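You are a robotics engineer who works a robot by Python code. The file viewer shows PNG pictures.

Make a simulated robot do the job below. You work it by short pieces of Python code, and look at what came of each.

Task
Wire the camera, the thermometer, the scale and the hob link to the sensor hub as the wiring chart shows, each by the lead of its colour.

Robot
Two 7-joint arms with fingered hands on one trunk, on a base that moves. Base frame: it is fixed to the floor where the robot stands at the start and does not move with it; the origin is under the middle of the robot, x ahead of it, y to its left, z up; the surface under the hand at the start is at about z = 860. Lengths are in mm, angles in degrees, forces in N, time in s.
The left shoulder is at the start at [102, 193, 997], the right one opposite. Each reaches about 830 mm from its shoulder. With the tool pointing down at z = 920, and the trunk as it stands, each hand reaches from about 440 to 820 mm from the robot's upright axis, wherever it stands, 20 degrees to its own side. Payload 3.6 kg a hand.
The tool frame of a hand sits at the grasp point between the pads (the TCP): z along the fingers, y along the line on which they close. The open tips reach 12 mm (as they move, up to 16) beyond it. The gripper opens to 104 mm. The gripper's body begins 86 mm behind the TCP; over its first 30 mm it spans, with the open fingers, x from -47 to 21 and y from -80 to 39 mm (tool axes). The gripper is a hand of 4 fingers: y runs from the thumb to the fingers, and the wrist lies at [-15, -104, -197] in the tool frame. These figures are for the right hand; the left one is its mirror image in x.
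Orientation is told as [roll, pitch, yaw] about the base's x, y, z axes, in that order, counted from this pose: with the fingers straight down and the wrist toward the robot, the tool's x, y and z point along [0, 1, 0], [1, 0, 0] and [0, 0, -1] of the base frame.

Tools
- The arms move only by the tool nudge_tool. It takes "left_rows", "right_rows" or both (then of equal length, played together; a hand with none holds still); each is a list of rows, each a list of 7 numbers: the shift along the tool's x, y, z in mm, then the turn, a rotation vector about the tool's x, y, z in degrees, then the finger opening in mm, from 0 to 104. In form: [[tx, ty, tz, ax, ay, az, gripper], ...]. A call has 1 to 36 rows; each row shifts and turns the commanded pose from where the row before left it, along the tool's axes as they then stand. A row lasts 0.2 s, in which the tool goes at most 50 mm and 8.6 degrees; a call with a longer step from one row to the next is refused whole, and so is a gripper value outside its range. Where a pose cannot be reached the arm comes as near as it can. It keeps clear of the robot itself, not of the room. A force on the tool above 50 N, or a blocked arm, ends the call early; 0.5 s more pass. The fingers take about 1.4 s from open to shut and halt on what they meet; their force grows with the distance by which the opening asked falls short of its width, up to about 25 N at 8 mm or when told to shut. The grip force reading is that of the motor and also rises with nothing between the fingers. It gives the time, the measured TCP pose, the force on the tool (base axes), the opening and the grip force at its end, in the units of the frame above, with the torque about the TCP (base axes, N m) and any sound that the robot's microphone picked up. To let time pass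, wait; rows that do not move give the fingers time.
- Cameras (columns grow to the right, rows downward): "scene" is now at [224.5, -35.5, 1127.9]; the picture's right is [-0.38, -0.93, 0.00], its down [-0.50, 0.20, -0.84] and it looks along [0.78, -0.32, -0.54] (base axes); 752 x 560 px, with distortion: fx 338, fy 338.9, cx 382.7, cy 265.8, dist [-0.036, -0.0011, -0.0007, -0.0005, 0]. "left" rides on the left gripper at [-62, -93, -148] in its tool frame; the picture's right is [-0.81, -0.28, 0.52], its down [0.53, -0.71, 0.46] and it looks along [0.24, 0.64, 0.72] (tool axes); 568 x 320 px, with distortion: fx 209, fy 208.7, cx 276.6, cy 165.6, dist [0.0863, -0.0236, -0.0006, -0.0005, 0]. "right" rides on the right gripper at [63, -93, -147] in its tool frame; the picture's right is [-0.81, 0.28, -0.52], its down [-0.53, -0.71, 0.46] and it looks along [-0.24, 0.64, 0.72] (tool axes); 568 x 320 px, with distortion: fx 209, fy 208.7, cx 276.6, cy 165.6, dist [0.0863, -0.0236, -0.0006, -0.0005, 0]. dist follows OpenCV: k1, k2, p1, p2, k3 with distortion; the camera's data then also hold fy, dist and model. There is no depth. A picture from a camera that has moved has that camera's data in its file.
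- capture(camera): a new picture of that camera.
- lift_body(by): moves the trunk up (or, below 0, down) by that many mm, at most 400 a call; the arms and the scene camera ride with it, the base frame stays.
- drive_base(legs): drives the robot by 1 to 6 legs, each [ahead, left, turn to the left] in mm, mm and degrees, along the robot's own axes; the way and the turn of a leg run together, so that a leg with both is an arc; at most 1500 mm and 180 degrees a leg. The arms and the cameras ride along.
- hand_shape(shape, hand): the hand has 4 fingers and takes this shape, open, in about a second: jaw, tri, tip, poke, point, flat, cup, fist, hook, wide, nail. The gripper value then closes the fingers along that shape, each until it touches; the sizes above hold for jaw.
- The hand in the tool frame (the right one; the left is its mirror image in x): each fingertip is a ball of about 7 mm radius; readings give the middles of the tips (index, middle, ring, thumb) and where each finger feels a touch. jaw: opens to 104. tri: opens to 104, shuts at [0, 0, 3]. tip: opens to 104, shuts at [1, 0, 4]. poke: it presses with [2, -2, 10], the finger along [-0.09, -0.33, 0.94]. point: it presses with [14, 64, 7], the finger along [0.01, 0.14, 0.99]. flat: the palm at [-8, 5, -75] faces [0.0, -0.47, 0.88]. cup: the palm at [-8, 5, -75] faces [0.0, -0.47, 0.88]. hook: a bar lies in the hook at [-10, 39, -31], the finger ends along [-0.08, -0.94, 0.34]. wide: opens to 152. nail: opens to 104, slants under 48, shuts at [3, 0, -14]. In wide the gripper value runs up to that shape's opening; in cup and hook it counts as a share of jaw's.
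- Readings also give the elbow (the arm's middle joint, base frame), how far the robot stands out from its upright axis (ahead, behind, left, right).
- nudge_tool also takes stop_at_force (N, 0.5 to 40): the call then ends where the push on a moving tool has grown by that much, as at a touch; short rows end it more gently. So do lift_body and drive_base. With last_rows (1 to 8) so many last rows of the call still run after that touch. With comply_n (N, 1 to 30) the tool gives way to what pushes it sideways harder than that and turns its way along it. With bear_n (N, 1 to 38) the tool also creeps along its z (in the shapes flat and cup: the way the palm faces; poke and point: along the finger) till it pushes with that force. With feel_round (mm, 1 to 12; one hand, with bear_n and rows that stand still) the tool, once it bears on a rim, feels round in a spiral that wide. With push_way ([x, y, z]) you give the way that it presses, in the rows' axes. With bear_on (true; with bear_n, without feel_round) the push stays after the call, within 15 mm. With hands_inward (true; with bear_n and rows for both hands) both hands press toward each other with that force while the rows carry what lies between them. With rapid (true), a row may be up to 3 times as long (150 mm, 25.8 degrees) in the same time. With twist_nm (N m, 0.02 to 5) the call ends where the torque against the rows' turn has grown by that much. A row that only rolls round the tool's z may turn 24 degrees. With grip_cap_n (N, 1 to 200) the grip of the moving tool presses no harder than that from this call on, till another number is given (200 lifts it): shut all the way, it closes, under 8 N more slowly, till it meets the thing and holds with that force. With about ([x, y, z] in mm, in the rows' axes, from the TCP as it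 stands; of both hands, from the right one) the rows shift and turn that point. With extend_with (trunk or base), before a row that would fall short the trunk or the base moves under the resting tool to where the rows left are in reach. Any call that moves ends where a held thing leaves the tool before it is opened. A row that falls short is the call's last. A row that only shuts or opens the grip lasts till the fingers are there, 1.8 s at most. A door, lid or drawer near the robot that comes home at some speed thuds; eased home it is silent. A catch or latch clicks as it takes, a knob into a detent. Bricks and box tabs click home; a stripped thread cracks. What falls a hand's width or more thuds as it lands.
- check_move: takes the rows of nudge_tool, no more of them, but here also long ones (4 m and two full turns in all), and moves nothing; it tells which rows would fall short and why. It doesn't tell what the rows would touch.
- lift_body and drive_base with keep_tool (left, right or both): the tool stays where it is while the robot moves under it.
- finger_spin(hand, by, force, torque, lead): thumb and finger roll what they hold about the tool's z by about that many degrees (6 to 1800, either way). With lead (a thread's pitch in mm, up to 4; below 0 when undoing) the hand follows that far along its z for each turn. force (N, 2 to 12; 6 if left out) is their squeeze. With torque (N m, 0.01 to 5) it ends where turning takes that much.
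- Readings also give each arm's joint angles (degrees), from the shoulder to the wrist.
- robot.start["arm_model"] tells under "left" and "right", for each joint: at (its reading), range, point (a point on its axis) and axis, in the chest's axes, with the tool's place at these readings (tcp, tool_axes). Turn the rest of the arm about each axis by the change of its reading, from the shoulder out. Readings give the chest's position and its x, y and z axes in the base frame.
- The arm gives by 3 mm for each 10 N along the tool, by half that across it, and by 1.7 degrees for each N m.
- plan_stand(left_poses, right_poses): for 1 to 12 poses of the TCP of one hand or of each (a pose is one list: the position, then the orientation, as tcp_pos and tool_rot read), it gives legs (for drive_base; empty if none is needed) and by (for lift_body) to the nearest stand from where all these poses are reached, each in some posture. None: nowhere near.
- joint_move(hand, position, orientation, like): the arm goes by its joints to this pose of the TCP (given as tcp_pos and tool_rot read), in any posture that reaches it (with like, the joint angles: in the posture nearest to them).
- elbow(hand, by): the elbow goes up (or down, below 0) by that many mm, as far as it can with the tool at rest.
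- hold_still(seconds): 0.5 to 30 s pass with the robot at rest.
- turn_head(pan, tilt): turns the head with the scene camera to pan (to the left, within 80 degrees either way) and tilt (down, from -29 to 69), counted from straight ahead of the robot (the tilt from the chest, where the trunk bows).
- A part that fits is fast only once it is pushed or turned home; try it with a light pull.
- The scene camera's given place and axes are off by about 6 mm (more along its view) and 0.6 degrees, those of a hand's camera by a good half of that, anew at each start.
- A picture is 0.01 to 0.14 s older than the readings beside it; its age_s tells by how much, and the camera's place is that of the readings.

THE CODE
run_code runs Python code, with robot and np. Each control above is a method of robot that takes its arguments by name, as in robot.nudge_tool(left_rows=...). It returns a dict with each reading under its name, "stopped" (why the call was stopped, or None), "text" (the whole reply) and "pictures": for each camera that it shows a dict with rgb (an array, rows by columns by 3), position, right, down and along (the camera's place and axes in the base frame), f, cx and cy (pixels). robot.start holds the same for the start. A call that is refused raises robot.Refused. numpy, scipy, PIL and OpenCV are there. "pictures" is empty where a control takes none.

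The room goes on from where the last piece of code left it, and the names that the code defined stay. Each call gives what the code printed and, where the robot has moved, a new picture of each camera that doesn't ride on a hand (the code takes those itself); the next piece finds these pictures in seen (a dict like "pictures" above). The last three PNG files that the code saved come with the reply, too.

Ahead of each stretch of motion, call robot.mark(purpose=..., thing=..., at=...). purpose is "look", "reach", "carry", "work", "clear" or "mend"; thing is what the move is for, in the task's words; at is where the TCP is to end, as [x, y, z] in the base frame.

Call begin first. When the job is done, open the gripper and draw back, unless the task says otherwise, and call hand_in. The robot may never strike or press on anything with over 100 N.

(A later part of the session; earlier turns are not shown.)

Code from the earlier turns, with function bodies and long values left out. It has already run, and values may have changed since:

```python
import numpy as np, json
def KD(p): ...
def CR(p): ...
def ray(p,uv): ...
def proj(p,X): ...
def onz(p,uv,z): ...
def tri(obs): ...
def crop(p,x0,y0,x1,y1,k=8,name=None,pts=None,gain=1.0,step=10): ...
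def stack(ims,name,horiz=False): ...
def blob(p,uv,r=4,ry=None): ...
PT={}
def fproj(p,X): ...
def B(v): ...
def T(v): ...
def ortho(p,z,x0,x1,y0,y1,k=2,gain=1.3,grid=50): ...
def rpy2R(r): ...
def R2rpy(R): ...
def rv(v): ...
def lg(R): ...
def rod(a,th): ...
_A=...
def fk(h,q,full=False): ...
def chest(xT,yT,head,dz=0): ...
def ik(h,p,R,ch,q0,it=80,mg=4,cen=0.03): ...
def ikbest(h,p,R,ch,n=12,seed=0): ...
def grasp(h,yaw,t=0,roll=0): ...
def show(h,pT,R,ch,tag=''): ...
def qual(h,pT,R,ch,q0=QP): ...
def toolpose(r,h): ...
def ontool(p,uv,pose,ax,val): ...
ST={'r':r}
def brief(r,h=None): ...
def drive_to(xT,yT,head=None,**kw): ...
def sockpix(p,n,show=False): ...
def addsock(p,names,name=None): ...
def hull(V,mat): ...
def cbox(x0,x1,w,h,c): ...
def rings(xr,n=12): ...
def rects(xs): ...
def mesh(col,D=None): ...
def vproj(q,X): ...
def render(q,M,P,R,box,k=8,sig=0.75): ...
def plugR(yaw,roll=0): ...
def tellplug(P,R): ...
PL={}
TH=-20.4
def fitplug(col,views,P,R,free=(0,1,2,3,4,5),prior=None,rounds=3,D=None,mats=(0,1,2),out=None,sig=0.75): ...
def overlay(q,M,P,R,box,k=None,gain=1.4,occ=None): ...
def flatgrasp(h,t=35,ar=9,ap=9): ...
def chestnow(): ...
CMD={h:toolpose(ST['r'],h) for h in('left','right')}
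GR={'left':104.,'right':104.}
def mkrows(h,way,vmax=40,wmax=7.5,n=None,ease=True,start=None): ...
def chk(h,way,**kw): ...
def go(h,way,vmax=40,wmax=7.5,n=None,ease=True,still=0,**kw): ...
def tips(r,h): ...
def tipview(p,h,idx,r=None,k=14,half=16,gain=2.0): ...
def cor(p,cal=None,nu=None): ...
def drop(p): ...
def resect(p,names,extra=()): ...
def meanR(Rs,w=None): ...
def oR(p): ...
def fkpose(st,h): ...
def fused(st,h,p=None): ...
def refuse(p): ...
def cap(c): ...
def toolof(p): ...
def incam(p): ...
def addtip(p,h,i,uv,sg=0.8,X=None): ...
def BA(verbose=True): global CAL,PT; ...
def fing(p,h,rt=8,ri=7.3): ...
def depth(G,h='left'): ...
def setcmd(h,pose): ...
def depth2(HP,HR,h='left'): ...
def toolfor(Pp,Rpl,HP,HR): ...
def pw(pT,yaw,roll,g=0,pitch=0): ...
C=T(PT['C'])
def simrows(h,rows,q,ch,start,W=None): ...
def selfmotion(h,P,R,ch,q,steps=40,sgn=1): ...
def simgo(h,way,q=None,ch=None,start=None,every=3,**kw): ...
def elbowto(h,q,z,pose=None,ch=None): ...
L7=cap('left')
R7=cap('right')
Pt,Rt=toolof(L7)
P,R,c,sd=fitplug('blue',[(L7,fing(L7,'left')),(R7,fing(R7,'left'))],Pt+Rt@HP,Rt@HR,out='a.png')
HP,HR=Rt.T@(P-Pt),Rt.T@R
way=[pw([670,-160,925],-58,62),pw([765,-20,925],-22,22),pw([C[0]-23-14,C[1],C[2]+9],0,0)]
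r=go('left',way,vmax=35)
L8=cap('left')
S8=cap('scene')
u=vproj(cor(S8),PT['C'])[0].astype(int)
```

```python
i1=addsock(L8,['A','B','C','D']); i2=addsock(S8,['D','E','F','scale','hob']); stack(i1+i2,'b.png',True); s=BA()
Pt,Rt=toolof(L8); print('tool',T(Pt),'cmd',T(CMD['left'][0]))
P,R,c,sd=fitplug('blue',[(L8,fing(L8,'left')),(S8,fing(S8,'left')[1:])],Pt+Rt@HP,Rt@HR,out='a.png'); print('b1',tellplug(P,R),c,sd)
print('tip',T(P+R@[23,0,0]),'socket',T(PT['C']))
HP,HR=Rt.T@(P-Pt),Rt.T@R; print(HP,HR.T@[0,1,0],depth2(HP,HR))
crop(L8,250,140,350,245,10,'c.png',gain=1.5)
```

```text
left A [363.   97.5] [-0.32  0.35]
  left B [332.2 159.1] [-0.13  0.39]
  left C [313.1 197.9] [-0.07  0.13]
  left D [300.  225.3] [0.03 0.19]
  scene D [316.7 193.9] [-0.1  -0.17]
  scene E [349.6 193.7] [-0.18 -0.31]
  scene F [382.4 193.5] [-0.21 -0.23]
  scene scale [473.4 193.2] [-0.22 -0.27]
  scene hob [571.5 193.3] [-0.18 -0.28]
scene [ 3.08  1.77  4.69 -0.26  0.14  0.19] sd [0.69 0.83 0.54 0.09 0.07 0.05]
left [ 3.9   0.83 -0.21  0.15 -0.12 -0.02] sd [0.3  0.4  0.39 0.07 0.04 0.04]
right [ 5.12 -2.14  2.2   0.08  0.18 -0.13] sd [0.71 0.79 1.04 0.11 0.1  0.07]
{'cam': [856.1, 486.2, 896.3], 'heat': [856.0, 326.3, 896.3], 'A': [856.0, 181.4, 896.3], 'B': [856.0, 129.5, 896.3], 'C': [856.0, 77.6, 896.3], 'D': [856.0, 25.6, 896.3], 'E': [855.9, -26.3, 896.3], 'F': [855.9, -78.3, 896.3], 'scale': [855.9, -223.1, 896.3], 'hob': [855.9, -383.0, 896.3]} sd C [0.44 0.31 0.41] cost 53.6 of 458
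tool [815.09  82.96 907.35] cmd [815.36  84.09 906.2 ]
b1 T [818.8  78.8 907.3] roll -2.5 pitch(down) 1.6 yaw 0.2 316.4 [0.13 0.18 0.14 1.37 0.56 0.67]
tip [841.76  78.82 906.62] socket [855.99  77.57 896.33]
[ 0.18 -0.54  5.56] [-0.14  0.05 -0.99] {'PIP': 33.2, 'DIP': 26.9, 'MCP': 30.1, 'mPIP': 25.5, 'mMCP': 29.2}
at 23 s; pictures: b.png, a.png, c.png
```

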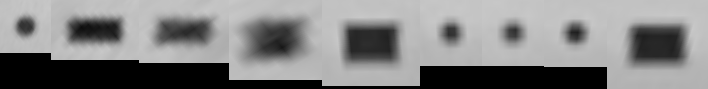

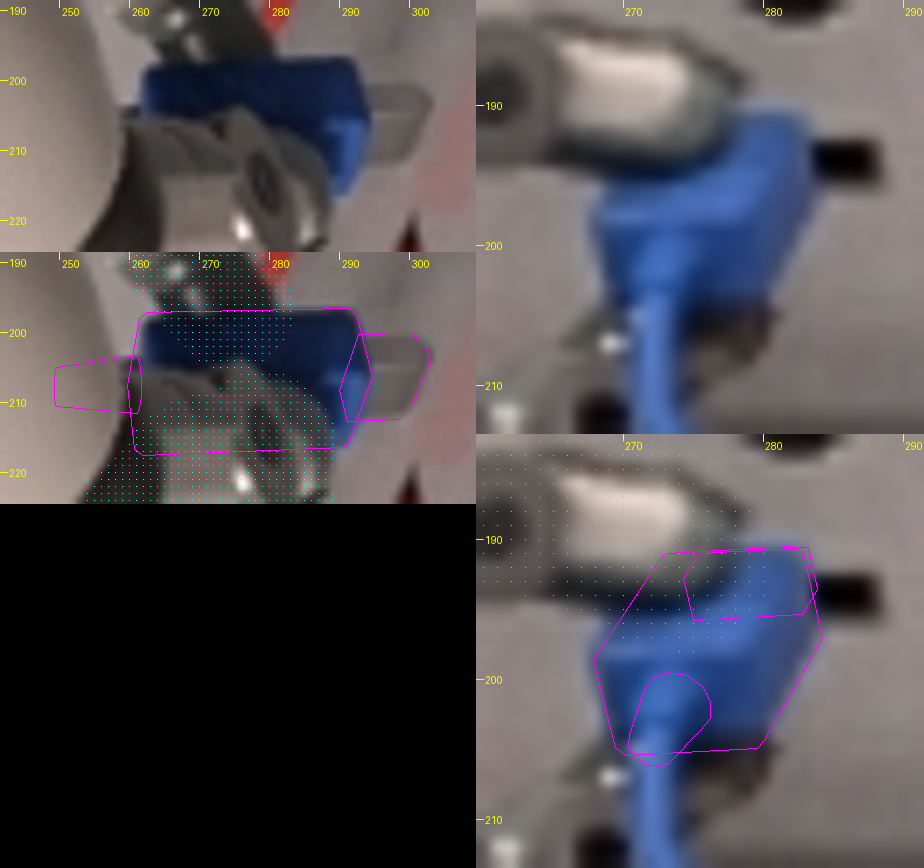

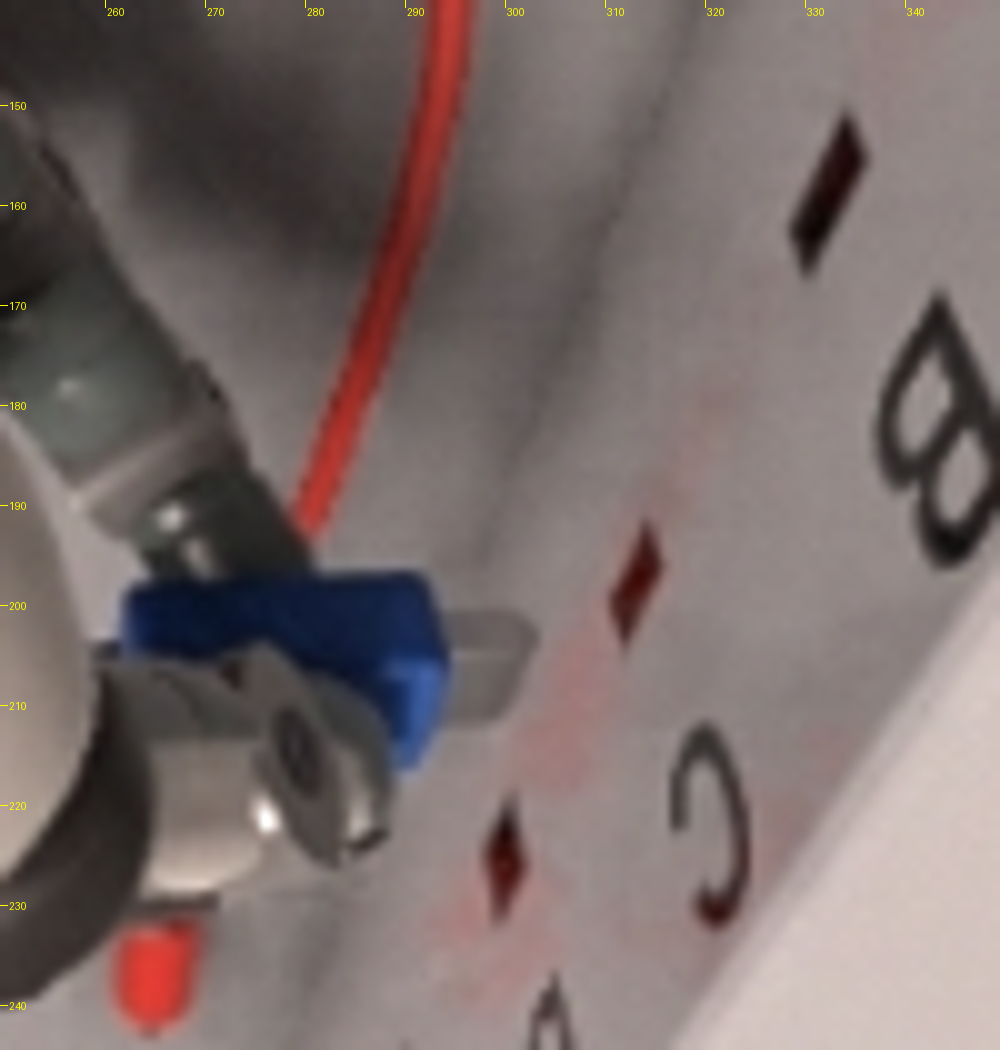

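```python
C=T(PT['C']); setcmd('left',toolof(L8))
w=pw([C[0]-23-2.5,C[1],C[2]],0,-1,pitch=0.7)
robot.mark(purpose='carry',thing='blue lead (hub end) to socket C',at=w[0].tolist())
r=go('left',[w],vmax=5,stop_at_force=4)
L9=cap('left'); S9=cap('scene')
i1=addsock(L9,['A','B']); i2=addsock(S9,['D','E','F','scale','hob']); s=BA(0)
Pt,Rt=toolof(L9); print('tool',T(Pt),'cmd',T(CMD['left'][0]))
P,R,c,sd=fitplug('blue',[(L9,fing(L9,'left')),(S9,fing(S9,'left')[1:])],Pt+Rt@HP,Rt@HR,out='a.png',prior=[1,1,1,1.5,1.5,1.5]); print('b1',tellplug(P,R),c,sd)
print('tip',T(P+R@[23,0,0]),'socket',T(PT['C']))
crop(L9,250,140,350,245,10,'c.png',gain=1.5)
```

```text
t 23.8 stopped None
left T [826.3  83.2 895.5] rpy [35.4, 80.8, 147.7] F [ 0.  -0.3  0.8] M [-0.02  0.03 -0.01] w 6.8 g 20.0
   q [113.8, 49.3, -63.0, 85.4, 94.7, -61.9, 166.3] elbow [450. 341. 958.] tips [[-1.5, 9.3, 3.9], [8.3, -2.3, -58.3], [25.7, -4.4, -64.7], [-0.2, -10.8, 3.0]]
  > left_touch: [[-1.4, 5.1, 3.0], -, -, [-0.9, -7.0, 2.7]]
  > left joints allow a turn about the tool's z of: [130.0, -60.0]
   rows 4 err [-0.52  1.47 -0.96] [0.26 0.33 0.02]
  left A [352.1 100.9] [ 0.64 -0.1 ]
  left B [323.2 166.2] [ 0.67 -0.1 ]
  scene D [316.7 193.9] [-0.07 -0.18]
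  scene E [349.6 193.7] [-0.15 -0.34]
  scene F [382.4 193.5] [-0.23 -0.25]
  scene scale [473.3 193.2] [-0.21 -0.27]
  scene hob [571.5 193.3] [-0.17 -0.29]
tool [825.68  82.18 896.04] cmd [826.82  81.78 896.46]
b1 T [830.4  78.  895.4] roll 0.5 pitch(down) -0.6 yaw -0.5 344.7 [0.11 0.17 0.15 1.02 0.47 0.55]
tip [853.41  77.78 895.66] socket [856.09  77.66 896.16]
at 24 s; pictures: scene, a.png, c.png
```

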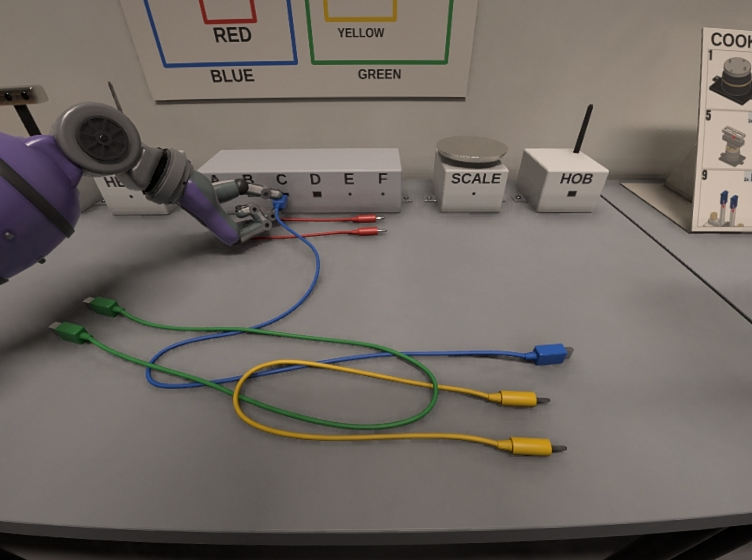

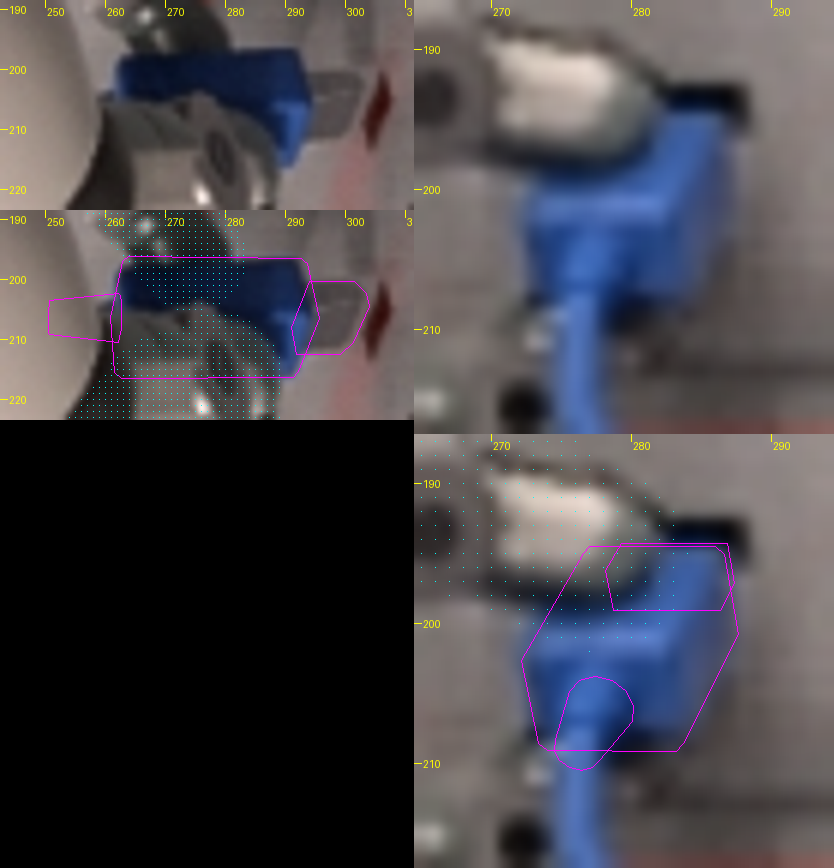

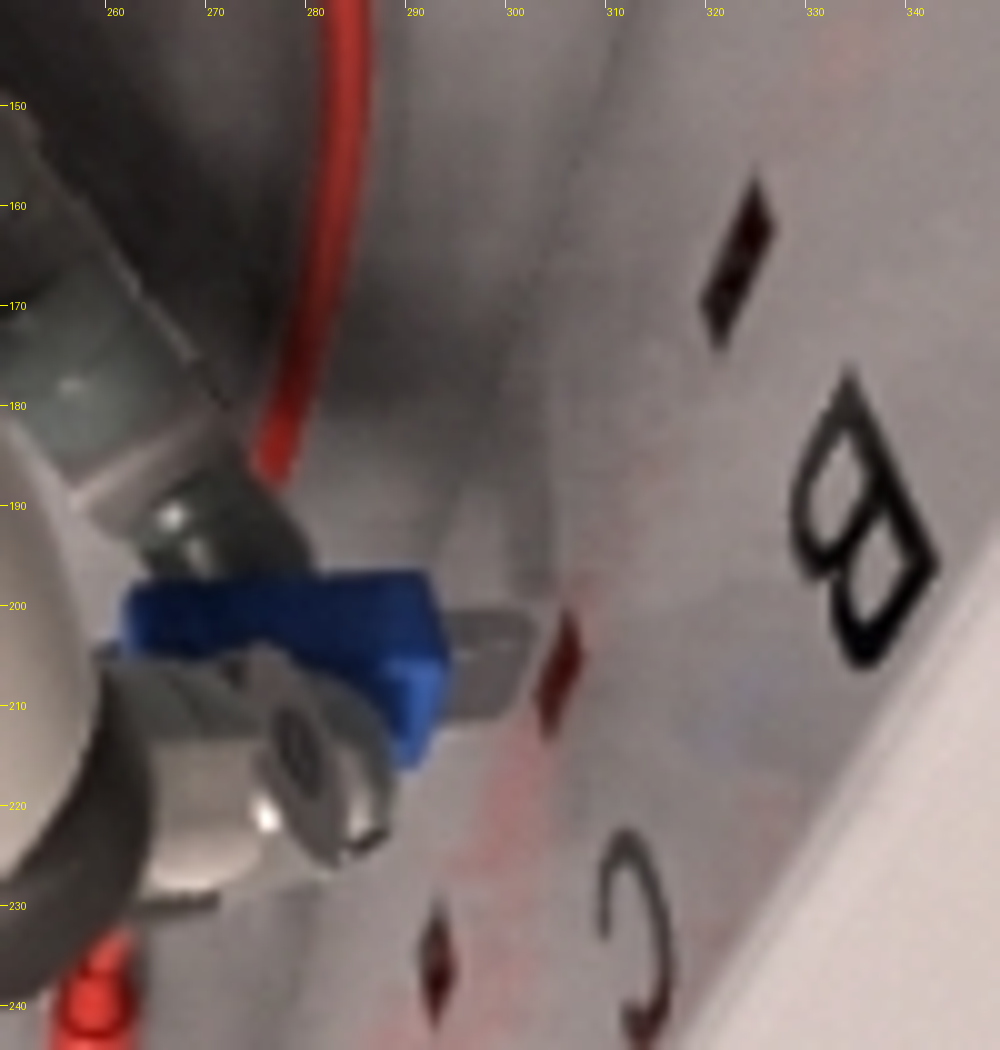

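```python
HP,HR=Rt.T@(P-Pt),Rt.T@R
P0_,R0_=CMD['left']
robot.mark(purpose='work',thing='blue plug into hub socket C',at=(P0_+B([12,0,0.4])).tolist())
r=go('left',[(P0_+B([2,-0.1,0.4]),R0_,0),(P0_+B([15,-0.1,0.4]),R0_,0)],vmax=1.5,ease=False,stop_at_force=12)
L10=cap('left'); S10=cap('scene')
print('fused',T(fused(r,'left',L10)[0]))
crop(L10,250,140,350,245,10,'c.png',gain=1.5)
u=vproj(cor(S10),PT['C'])[0].astype(int); crop(S10,u[0]-50,u[1]-30,u[0]+40,u[1]+40,10,'b.png',gain=1.5)
```

```text
t 27.0 stopped stopped in row 11 (left hand): the force on the tool changed by as much as was asked; the commanded pose now lies on the row's line, as far along as the tool got
left T [835.1  83.4 895.7] rpy [34.9, 80.6, 146.8] F [-5.4  0.8  0.1] M [-0.02 -0.03 -0.06] w 7.0 g 20.6
   q [114.1, 47.4, -62.6, 81.6, 95.2, -63.0, 163.7] elbow [457. 332. 960.] tips [[-0.5, 10.2, 4.2], [8.3, -2.3, -58.3], [25.7, -4.4, -64.7], [0.5, -11.4, 1.6]]
  > left_touch: [[0.7, 6.0, 3.1], -, -, [-0.1, -6.3, 3.5]]
  > left joints allow a turn about the tool's z of: [130.0, -70.0]
  > stopped in row 11 (left hand): the force on the tool changed by as much as was asked; the commanded pose now lies on the row's line, as far along as the tool got
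   rows 11 err [-6.73  1.75 -1.16] [ 0.38  0.51 -0.38]
fused [835.22  83.59 895.24]
at 27 s; pictures: scene, c.png, b.png
```

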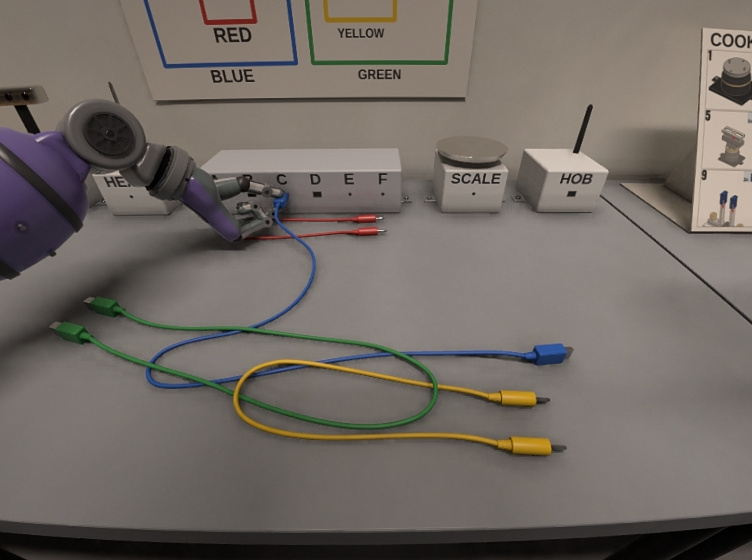

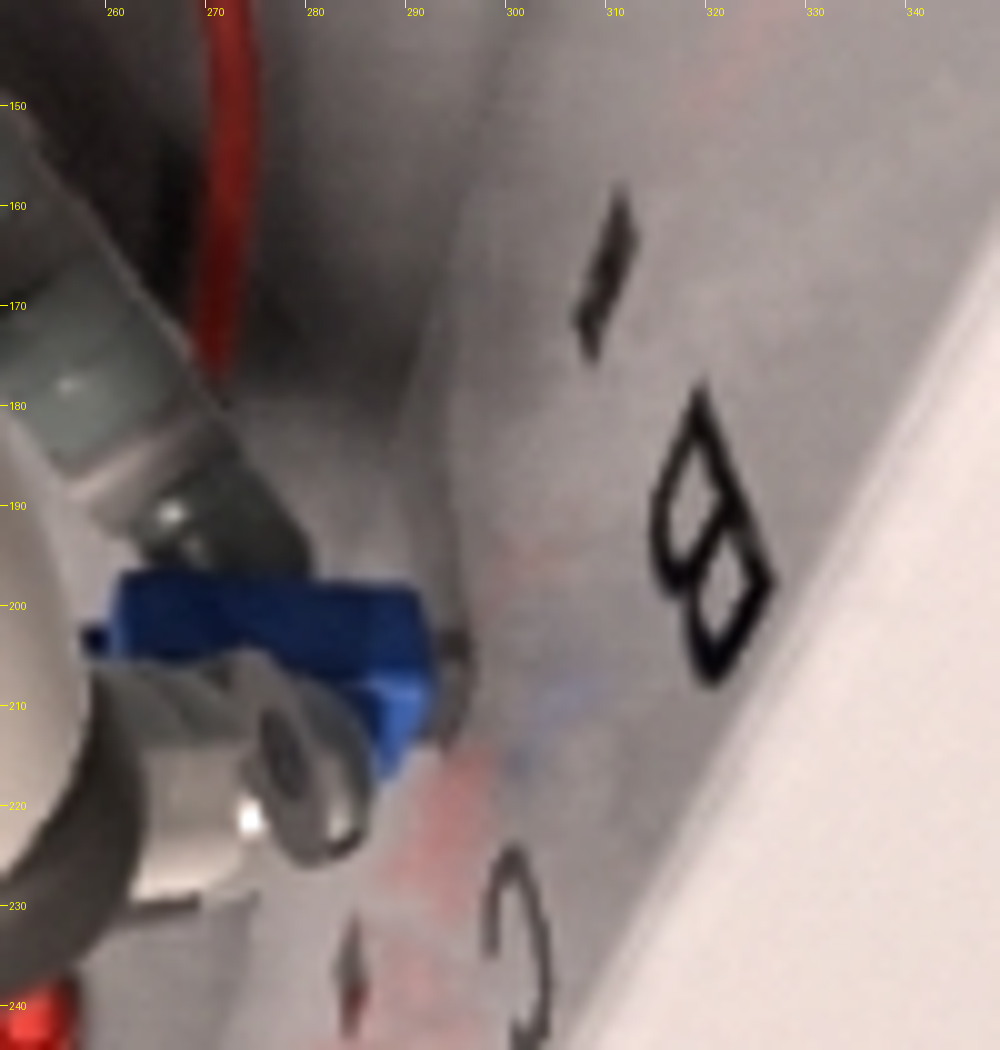

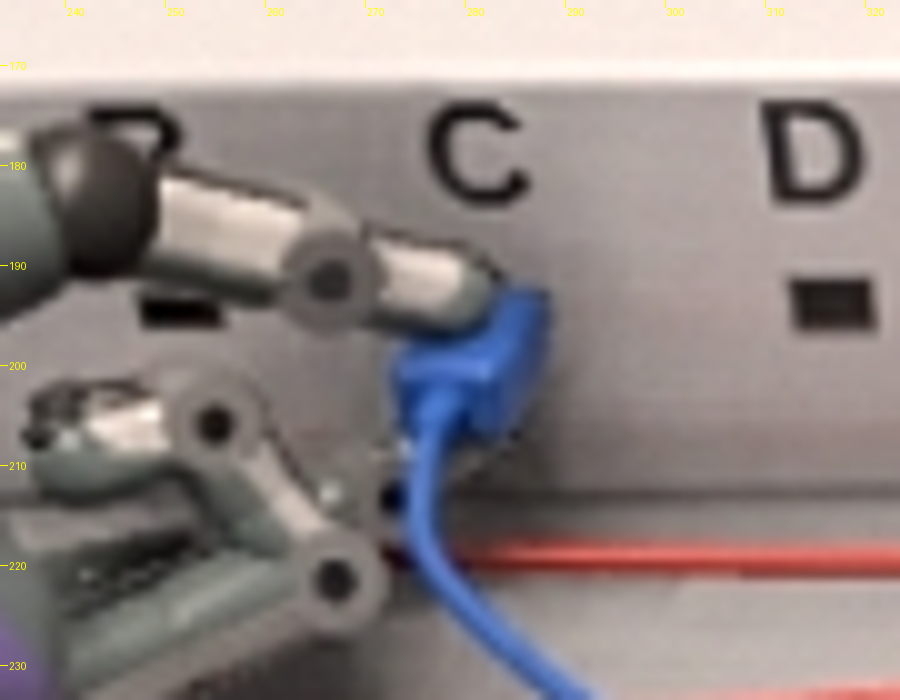

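```python
i1=addsock(L10,['A','B']); i2=addsock(S10,['D','E','F','scale','hob']); s=BA(0)
Pt,Rt=toolof(L10); print('tool',T(Pt))
P,R,c,sd=fitplug('blue',[(L10,fing(L10,'left')),(S10,fing(S10,'left')[1:])],Pt+Rt@HP-B([1,0,0]),Rt@HR,out='a.png',prior=[2,2,2,3,4,4],mats=(0,1),rounds=4); print('b1',tellplug(P,R),c,sd)
print('tip',T(P+R@[23,0,0]),'front',T(P+R@[14,0,0]),'socket',T(PT['C']))
print('tips in plug',(np.array(r['left_fingertips'])@Rt.T+Pt-P)@R)
```

```text
left A [334.4 102. ] [-0.22 -0.55]
  left B [309.9 167.6] [-0.55 -0.77]
  scene D [316.8 194. ] [-0.04  0.02]
  scene E [349.6 193.8] [-0.1  -0.13]
  scene F [382.4 193.7] [-0.13 -0.13]
  scene scale [473.2 193.4] [-0.11 -0.13]
  scene hob [571.2 193.4] [-0.06 -0.1 ]
tool [835.4   83.61 895.39]
b1 T [838.2  78.5 894.4] roll 0.8 pitch(down) -4.9 yaw -6.1 234.3 [0.12 0.18 0.15 1.55 0.63 0.62]
tip [861.02  76.08 896.34] front [852.1   77.04 895.58] socket [856.03  77.63 896.15]
tips in plug [[ -2.4    2.4   -9.54]
 [-50.26  37.26  15.65]
 [-65.59  28.49  21.66]
 [  0.37   3.27  12.05]]
at 27 s; pictures: a.png
```

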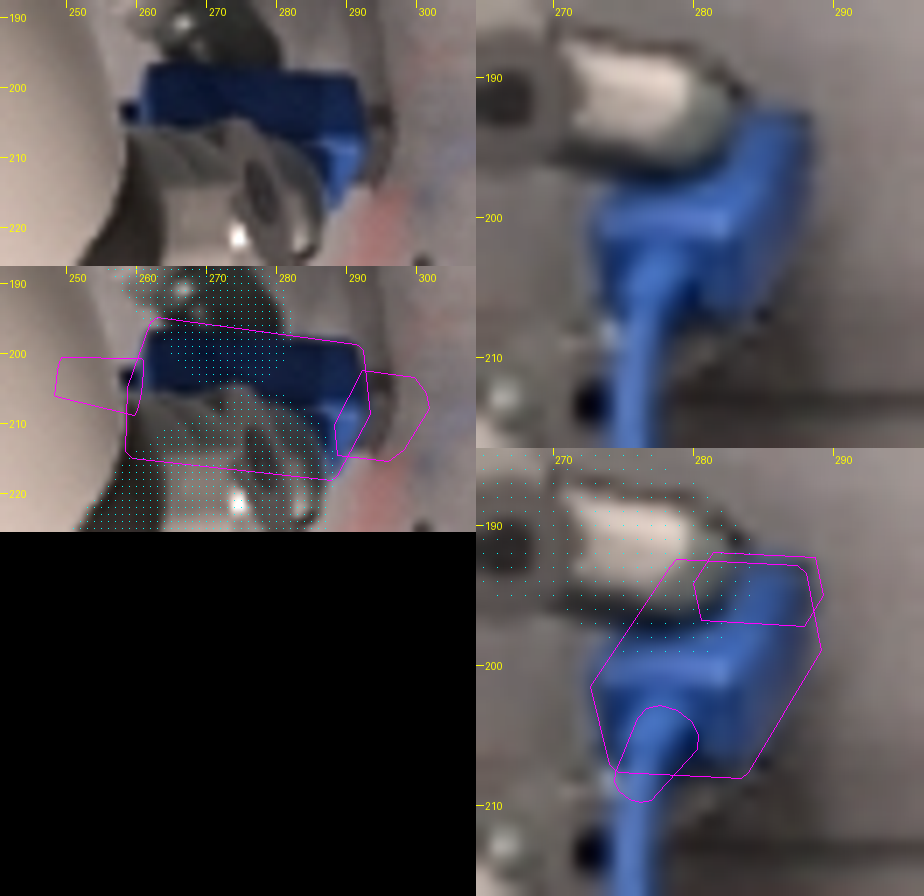

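```python
P0_,R0_=toolof(L10); setcmd('left',(P0_,R0_))
r=go('left',[(P0_+B([0.3,-1.8,1.2]),R0_,0),(P0_+B([9,-2.3,1.4]),R0_,0)],vmax=1.2,ease=False,stop_at_force=13,grip_cap_n=25)
L11=cap('left'); S11=cap('scene')
print('fused',T(fused(r,'left',L11)[0]))
crop(L11,250,140,350,245,10,'c.png',gain=1.5)
u=vproj(cor(S11),PT['C'])[0].astype(int); crop(S11,u[0]-50,u[1]-30,u[0]+40,u[1]+40,10,'b.png',gain=1.5)
```

```text
t 29.4 stopped None
left T [840.1  83.2 896.8] rpy [34.2, 80.6, 146.2] F [-15.4   2.5  -0.9] M [0.04 0.1  0.  ] w 5.7 g 25.0
   q [114.5, 46.1, -62.5, 79.7, 94.9, -63.5, 163.3] elbow [462. 328. 957.] tips [[-0.5, 10.2, 4.2], [8.3, -2.3, -58.3], [25.7, -4.4, -64.7], [1.3, -9.6, 1.4]]
  > left_touch: [[-0.4, 6.8, 3.2], -, -, [0.3, -5.1, 2.5]]
  > left joints allow a turn about the tool's z of: [130.0, -70.0]
  > heard: snap
   rows 10 err [-4.33  1.94  0.01] [ 0.1  -0.02  0.03]
fused [840.86  82.17 896.97]
at 29 s; pictures: scene, c.png, b.png
```

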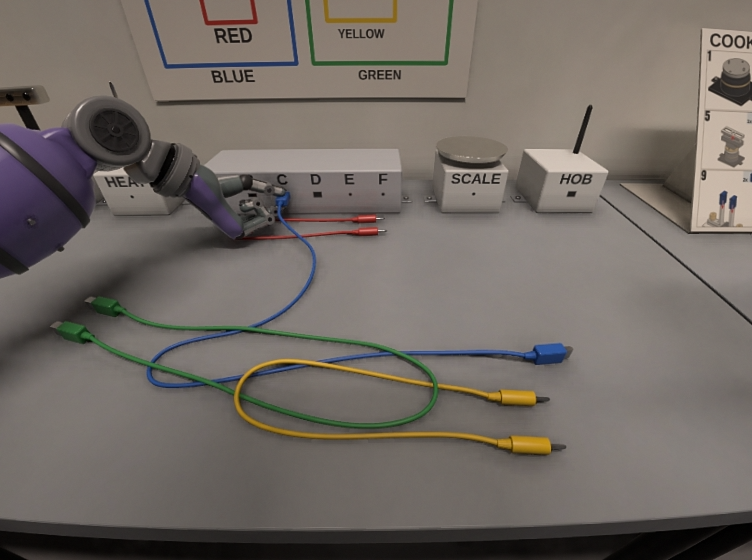

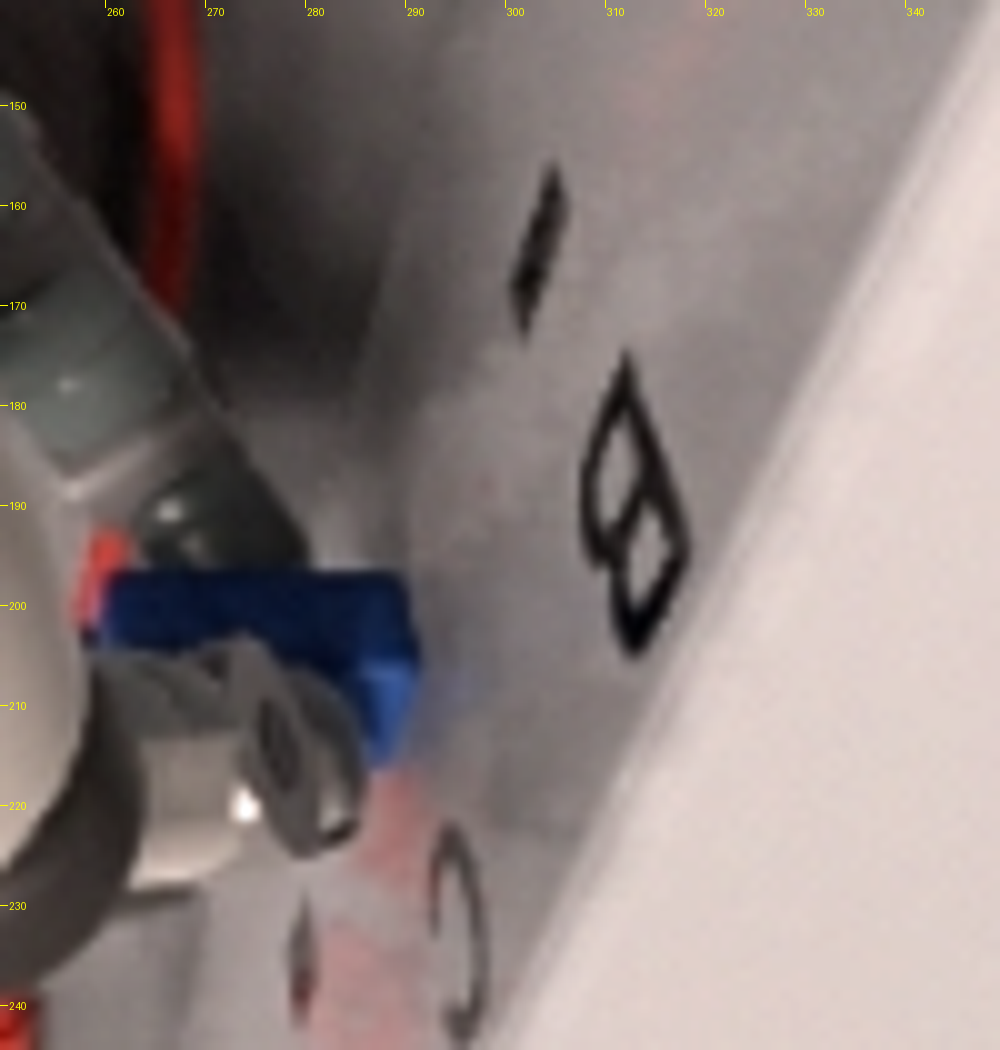

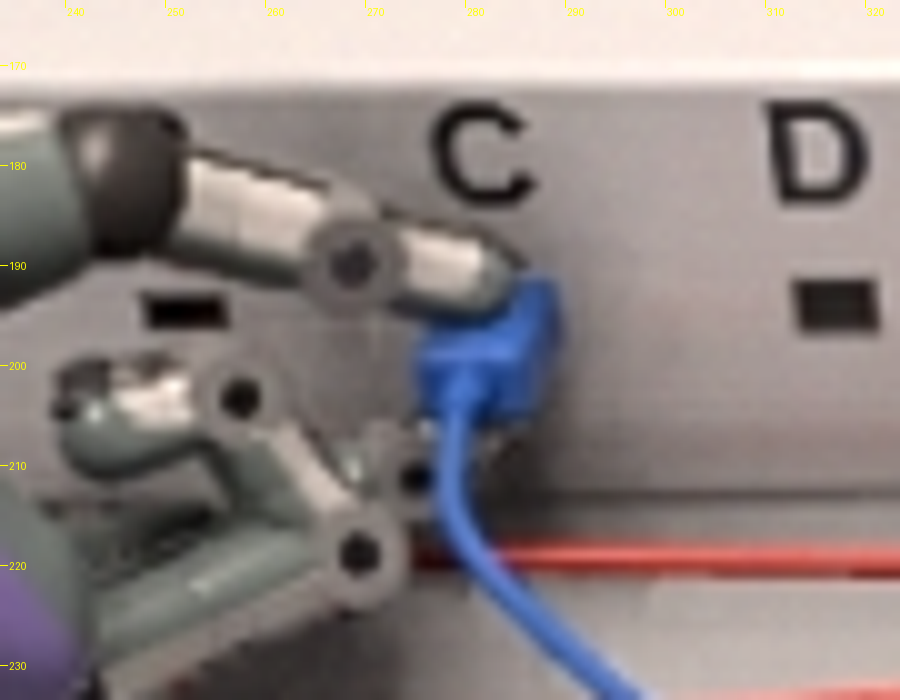

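```python
P0_,R0_=CMD['left']
r=go('left',[(P0_+B([-6.3,1.2,-0.3]),R0_,0)],vmax=3.5,ease=False,still=2)
L12=cap('left'); S12=cap('scene'); R12=cap('right')
crop(L12,250,160,330,235,10,'c.png',gain=1.5)
i2=addsock(S12,['D','E','F','scale','hob']); i2=addsock(R12,['F','scale','hob']); s=BA(0)
P,R,c,sd=fitplug('blue',[(S12,[]),(R12,[])],*PL['b2'],out='a.png',rounds=4); print('b2',tellplug(P,R),c,sd); PL['b2']=(P,R)
```

```text
t 30.2 stopped None
left T [838.7  82.  896.9] rpy [33.9, 80.7, 146.1] F [-2.  -0.   1.3] M [ 0.   -0.01 -0.01] w 5.6 g 25.1
   q [114.2, 46.8, -62.4, 81.1, 94.5, -63.0, 164.1] elbow [460. 328. 956.] tips [[-0.5, 10.2, 4.2], [8.3, -2.3, -58.3], [25.7, -4.4, -64.7], [-0.6, -10.4, 1.8]]
  > left_mean force: [-2.92, 0.88, -0.48]
  > left_touch: [[0.9, 6.5, 3.6], -, -, [-0.2, -6.5, 3.2]]
  > right_mean force: [-0.08, 0.1, 0.05]
  > left joints allow a turn about the tool's z of: [130.0, -70.0]
   rows 4 err [ 0.62 -0.51  0.41] [ 0.12 -0.12  0.22]
  scene D [316.6 194. ] [-0.03 -0.06]
  scene E [349.4 193.8] [-0.03 -0.16]
  scene F [382.3 193.6] [-0.1  -0.12]
  scene scale [473.2 193.3] [-0.08 -0.13]
  scene hob [571.2 193.4] [-0.07 -0.14]
  right F [99.3 12.4] [-0.96 -0.42]
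  right scale [168.5  61.3] [-0.9  -0.17]
  right hob [230.3 104.9] [-0.71  0.01]
b2 T [ 559.4 -231.4  867.8] roll 90.8 pitch(down) 0.4 yaw -85.3 334.9 [0.07 0.1  0.07 0.55 0.25 0.33]
at 30 s; pictures: scene, c.png, a.png
```

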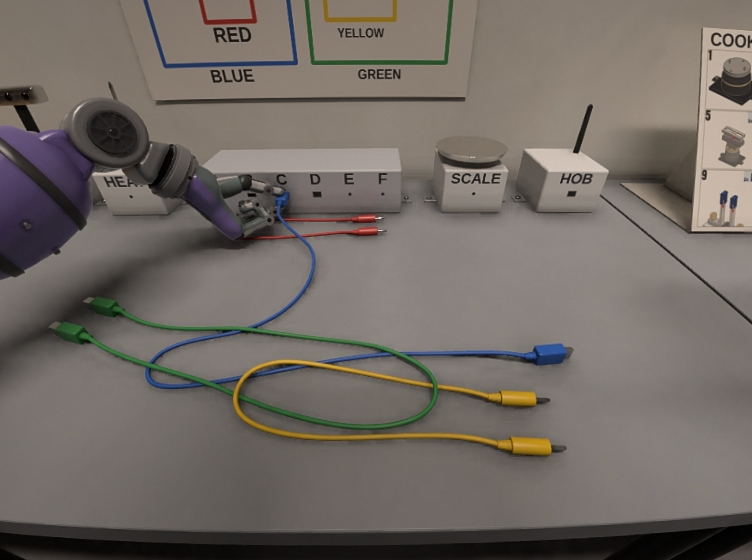

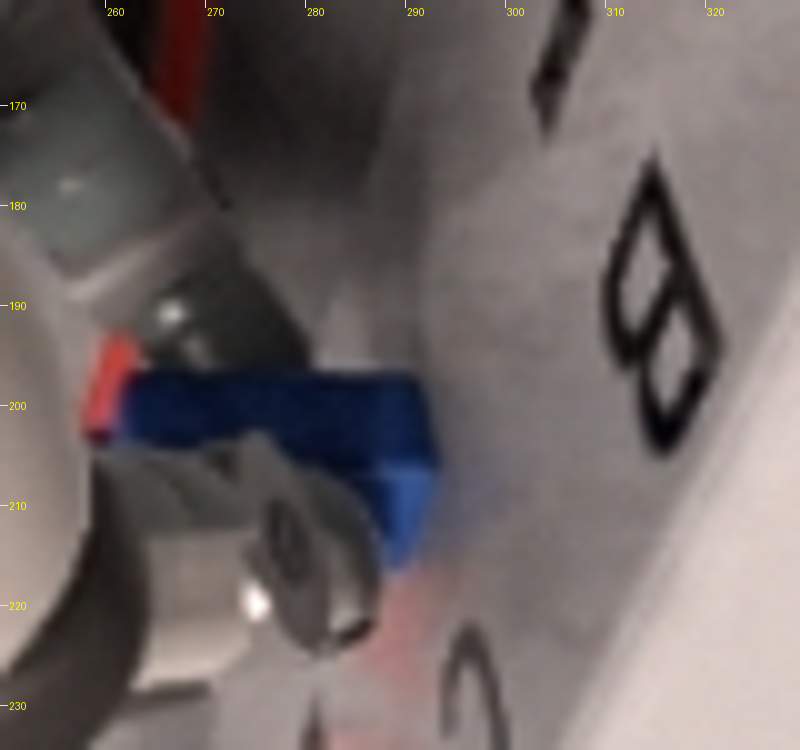

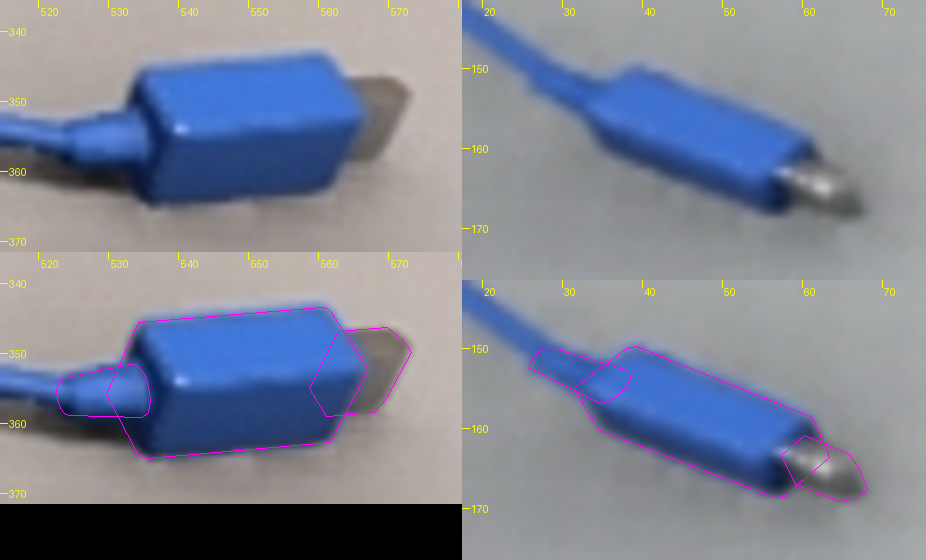

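```python
P0_,R0_=CMD['left']
r=go('left',[(P0_+B([-2.6,0.3,0]),R0_,0)],vmax=3.5,ease=False,still=2)
L12=cap('left'); crop(L12,250,160,330,235,10,'c.png',gain=1.5)
G=flatgrasp('left',43,3,17); Rp=plugR(-85.3,90); Rg=Rp@G; mid=np.array([-1.0,-1.0,3.4])
Pc=B([559.6,-231.4,871.6]); Pg=Pc-Rg@mid
P0_,R0_=CMD['left']
def between(Ra,Rb,s): return Ra@rv(s*lg(Ra.T@Rb))
wayc=[(P0_+B([0,0,1.5]),R0_,17),(P0_+B([-8,24,3]),R0_,17),(P0_+B([-35,40,45]),between(R0_,Rg,0.08),20)]
wayr=[(B([720,0,975]),between(R0_,Rg,0.4),20),(B([600,-180,940]),between(R0_,Rg,0.88),20),(Pg+B([0,2,16]),Rg,20)]
simgo('left',wayc+wayr+[(Pg,Rg,20)]); rr=chk('left',wayc+wayr+[(Pg,Rg,20)])
```

```text
t 30.9 stopped None
left T [839.8  82.  896.9] rpy [34.0, 80.9, 146.3] F [ 1.  -0.9  0.4] M [0.03 0.01 0.02] w 5.3 g 24.5
   q [114.1, 47.0, -62.4, 81.6, 94.3, -62.8, 164.4] elbow [459. 331. 957.] tips [[-0.5, 10.2, 4.2], [8.3, -2.3, -58.3], [25.7, -4.4, -64.7], [-1.6, -10.4, 2.0]]
  > left_mean force: [0.89, -1.09, 0.04]
  > left_touch: [[-0.5, 5.7, 3.4], -, -, [-1.2, -6.6, 3.4]]
  > right_mean force: [0.14, -0.1, 0.13]
  > left joints allow a turn about the tool's z of: [130.0, -70.0]
   rows 3 err [ 4.3  -0.84  0.41] [ 0.06 -0.31  0.33]
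    0 [114.  50. -61.  82.  97. -64. 162.] err 0.0 0.0 elb [447. 343. 957.] wristz 1030
    3 [118.  57. -60.  92.  96. -70. 157.] err 0.0 0.0 elb [423. 368. 979.] wristz 1084
    6 [123.  54. -62. 107.  85. -73. 159.] err 0.0 0.0 elb [434. 359. 994.] wristz 1111
    9 [128.  46. -67. 119.  72. -78. 160.] err 0.0 0.0 elb [ 466.  326. 1011.] wristz 1115
    12 [134.  34. -74. 126.  61. -85. 159.] err 0.0 0.0 elb [ 502.  272. 1033.] wristz 1100
    15 [138.  20. -82. 129.  52. -92. 158.] err 0.0 0.0 elb [ 527.  200. 1055.] wristz 1076
    18 [139.   6. -92. 130.  43. -98. 159.] err 0.0 0.0 elb [ 536.  124. 1056.] wristz 1022
    19 [137.   5. -95. 129.  40. -97. 161.] err 0.0 0.0 elb [ 538.  118. 1045.] wristz 1002
  min elbow z 957 max err 0.0 0.0 min margin 9.9 end [137.   5. -95. 129.  40. -97. 161.]
20 rows: every row is in reach
left fingertips at the last pose, as now bent (base frame): [[457.0, -416.0, 872.0], [442.0, -366.0, 911.0], [440.0, -350.0, 903.0], [436.0, -415.0, 872.0]]
at 31 s; pictures: scene, c.png
```

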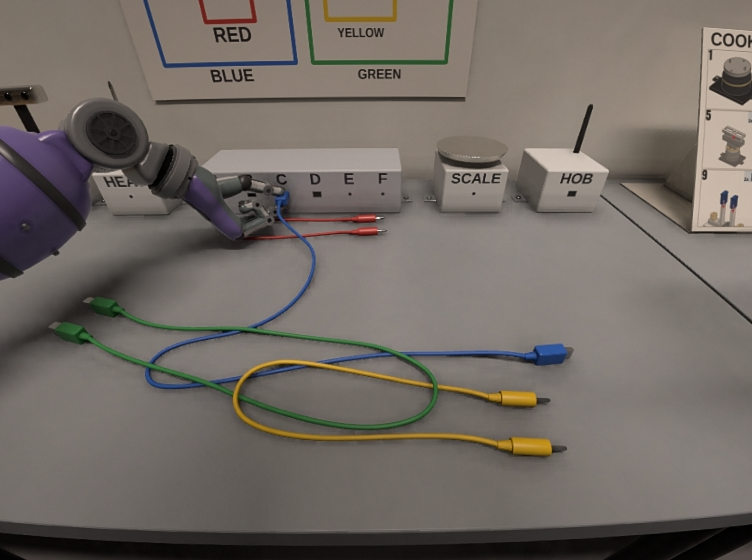

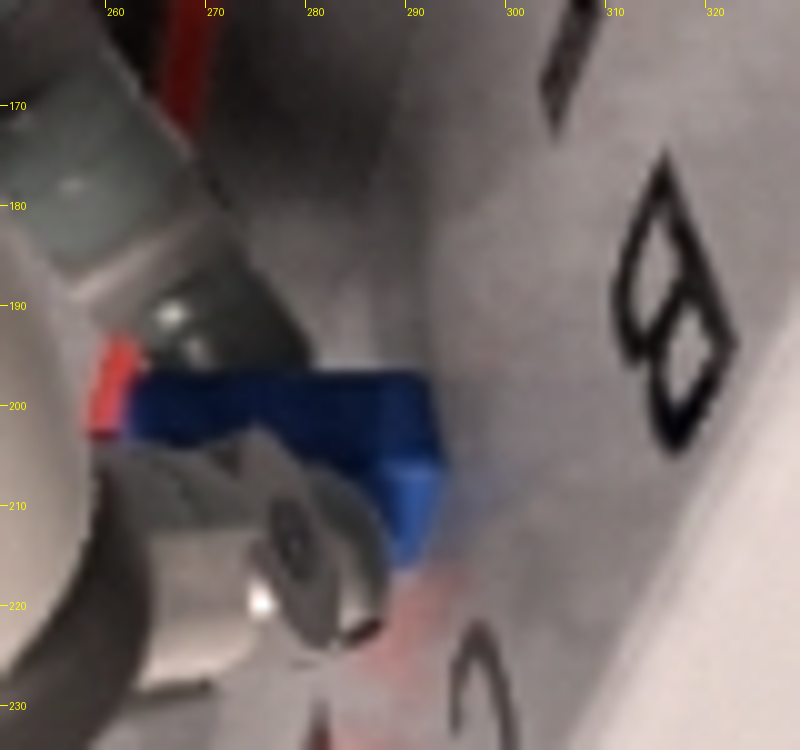

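```python
setcmd('left',fused(r,'left',L12)); P0_,R0_=CMD['left']
robot.mark(purpose='clear',thing='blue plug in hub socket C',at=(P0_+B([-8,24,3])).tolist())
rows=[[0,0,0,0,0,0,16]]; GR['left']=16
r2,end,_=mkrows('left',[(P0_+B([-1,5,1.5]),R0_,16),(P0_+B([-8,24,3]),R0_,16)],vmax=12,ease=False)
r=robot.nudge_tool(left_rows=rows+r2,stop_at_force=None) if False else robot.nudge_tool(left_rows=rows+r2)
CMD['left']=end; brief(r,'left')
robot.mark(purpose='reach',thing='blue lead (camera end)',at=Pg.tolist())
r=go('left',[(P0_+B([-35,40,45]),between(R0_,Rg,0.08),20)]+wayr)
L13=cap('left'); R13=cap('right')
i1=addsock(L13,['E','F','scale','hob']); s=BA(0)
Pt,Rt=toolof(L13); print('true tool - cmd',T(Pt-CMD['left'][0]))
P,R,c,sd=fitplug('blue',[(L13,fing(L13,'left'))],*PL['b2'],free=(0,2,4),out='a.png'); print('b2',tellplug(P,R),c,sd)
crop(L13,0,0,568,320,2,'b.png',step=50,gain=1.3)
```

```text
t 32.8 stopped None
left T [829.1 106.9 899.7] rpy [34.3, 80.7, 146.7] F [0.3 0.7 0.5] M [-0.04 -0.    0.  ] w 19.3 g 0.0
   q [113.2, 50.4, -60.8, 82.7, 96.3, -64.0, 162.2] elbow [443. 345. 957.] tips [[-0.9, 15.6, 4.1], [8.5, -3.5, -47.5], [25.4, -7.5, -55.3], [-0.9, -15.7, 2.0]]
  > left joints allow a turn about the tool's z of: [130.0, -70.0]
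t 37.1 stopped None
left T [ 556.8 -226.5  890.4] rpy [-43.4, -3.0, 1.2] F [-0.3 -0.3 -0.3] M [0.   0.   0.01] w 19.1 g 0.1
   q [136.7, 5.4, -92.8, 130.0, 40.9, -98.4, 159.5] elbow [ 535.  121. 1049.] tips [[-0.4, 15.7, 3.6], [8.5, -3.5, -47.5], [25.4, -7.5, -55.3], [-0.3, -18.1, 3.0]]
  > left joints allow a turn about the tool's z of: [360.0, -30.0]
   rows 19 err [-2.53 -0.3   0.95] [-0.37 -0.15 -0.12]
  left E [181.8  54.4] [-0.98  0.03]
  left F [210.7  61. ] [-0.9   0.12]
  left scale [287.5  77.5] [-0.83  0.23]
  left hob [369.4  93.2] [-0.87  0.36]
true tool - cmd [-2.83 -0.33  0.37]
b2 T [ 560.2 -230.8  867.9] roll 90.8 pitch(down) 0.4 yaw -87.5 199.5 [0.09 0.1  0.47]
at 37 s; pictures: scene, a.png, b.png
```

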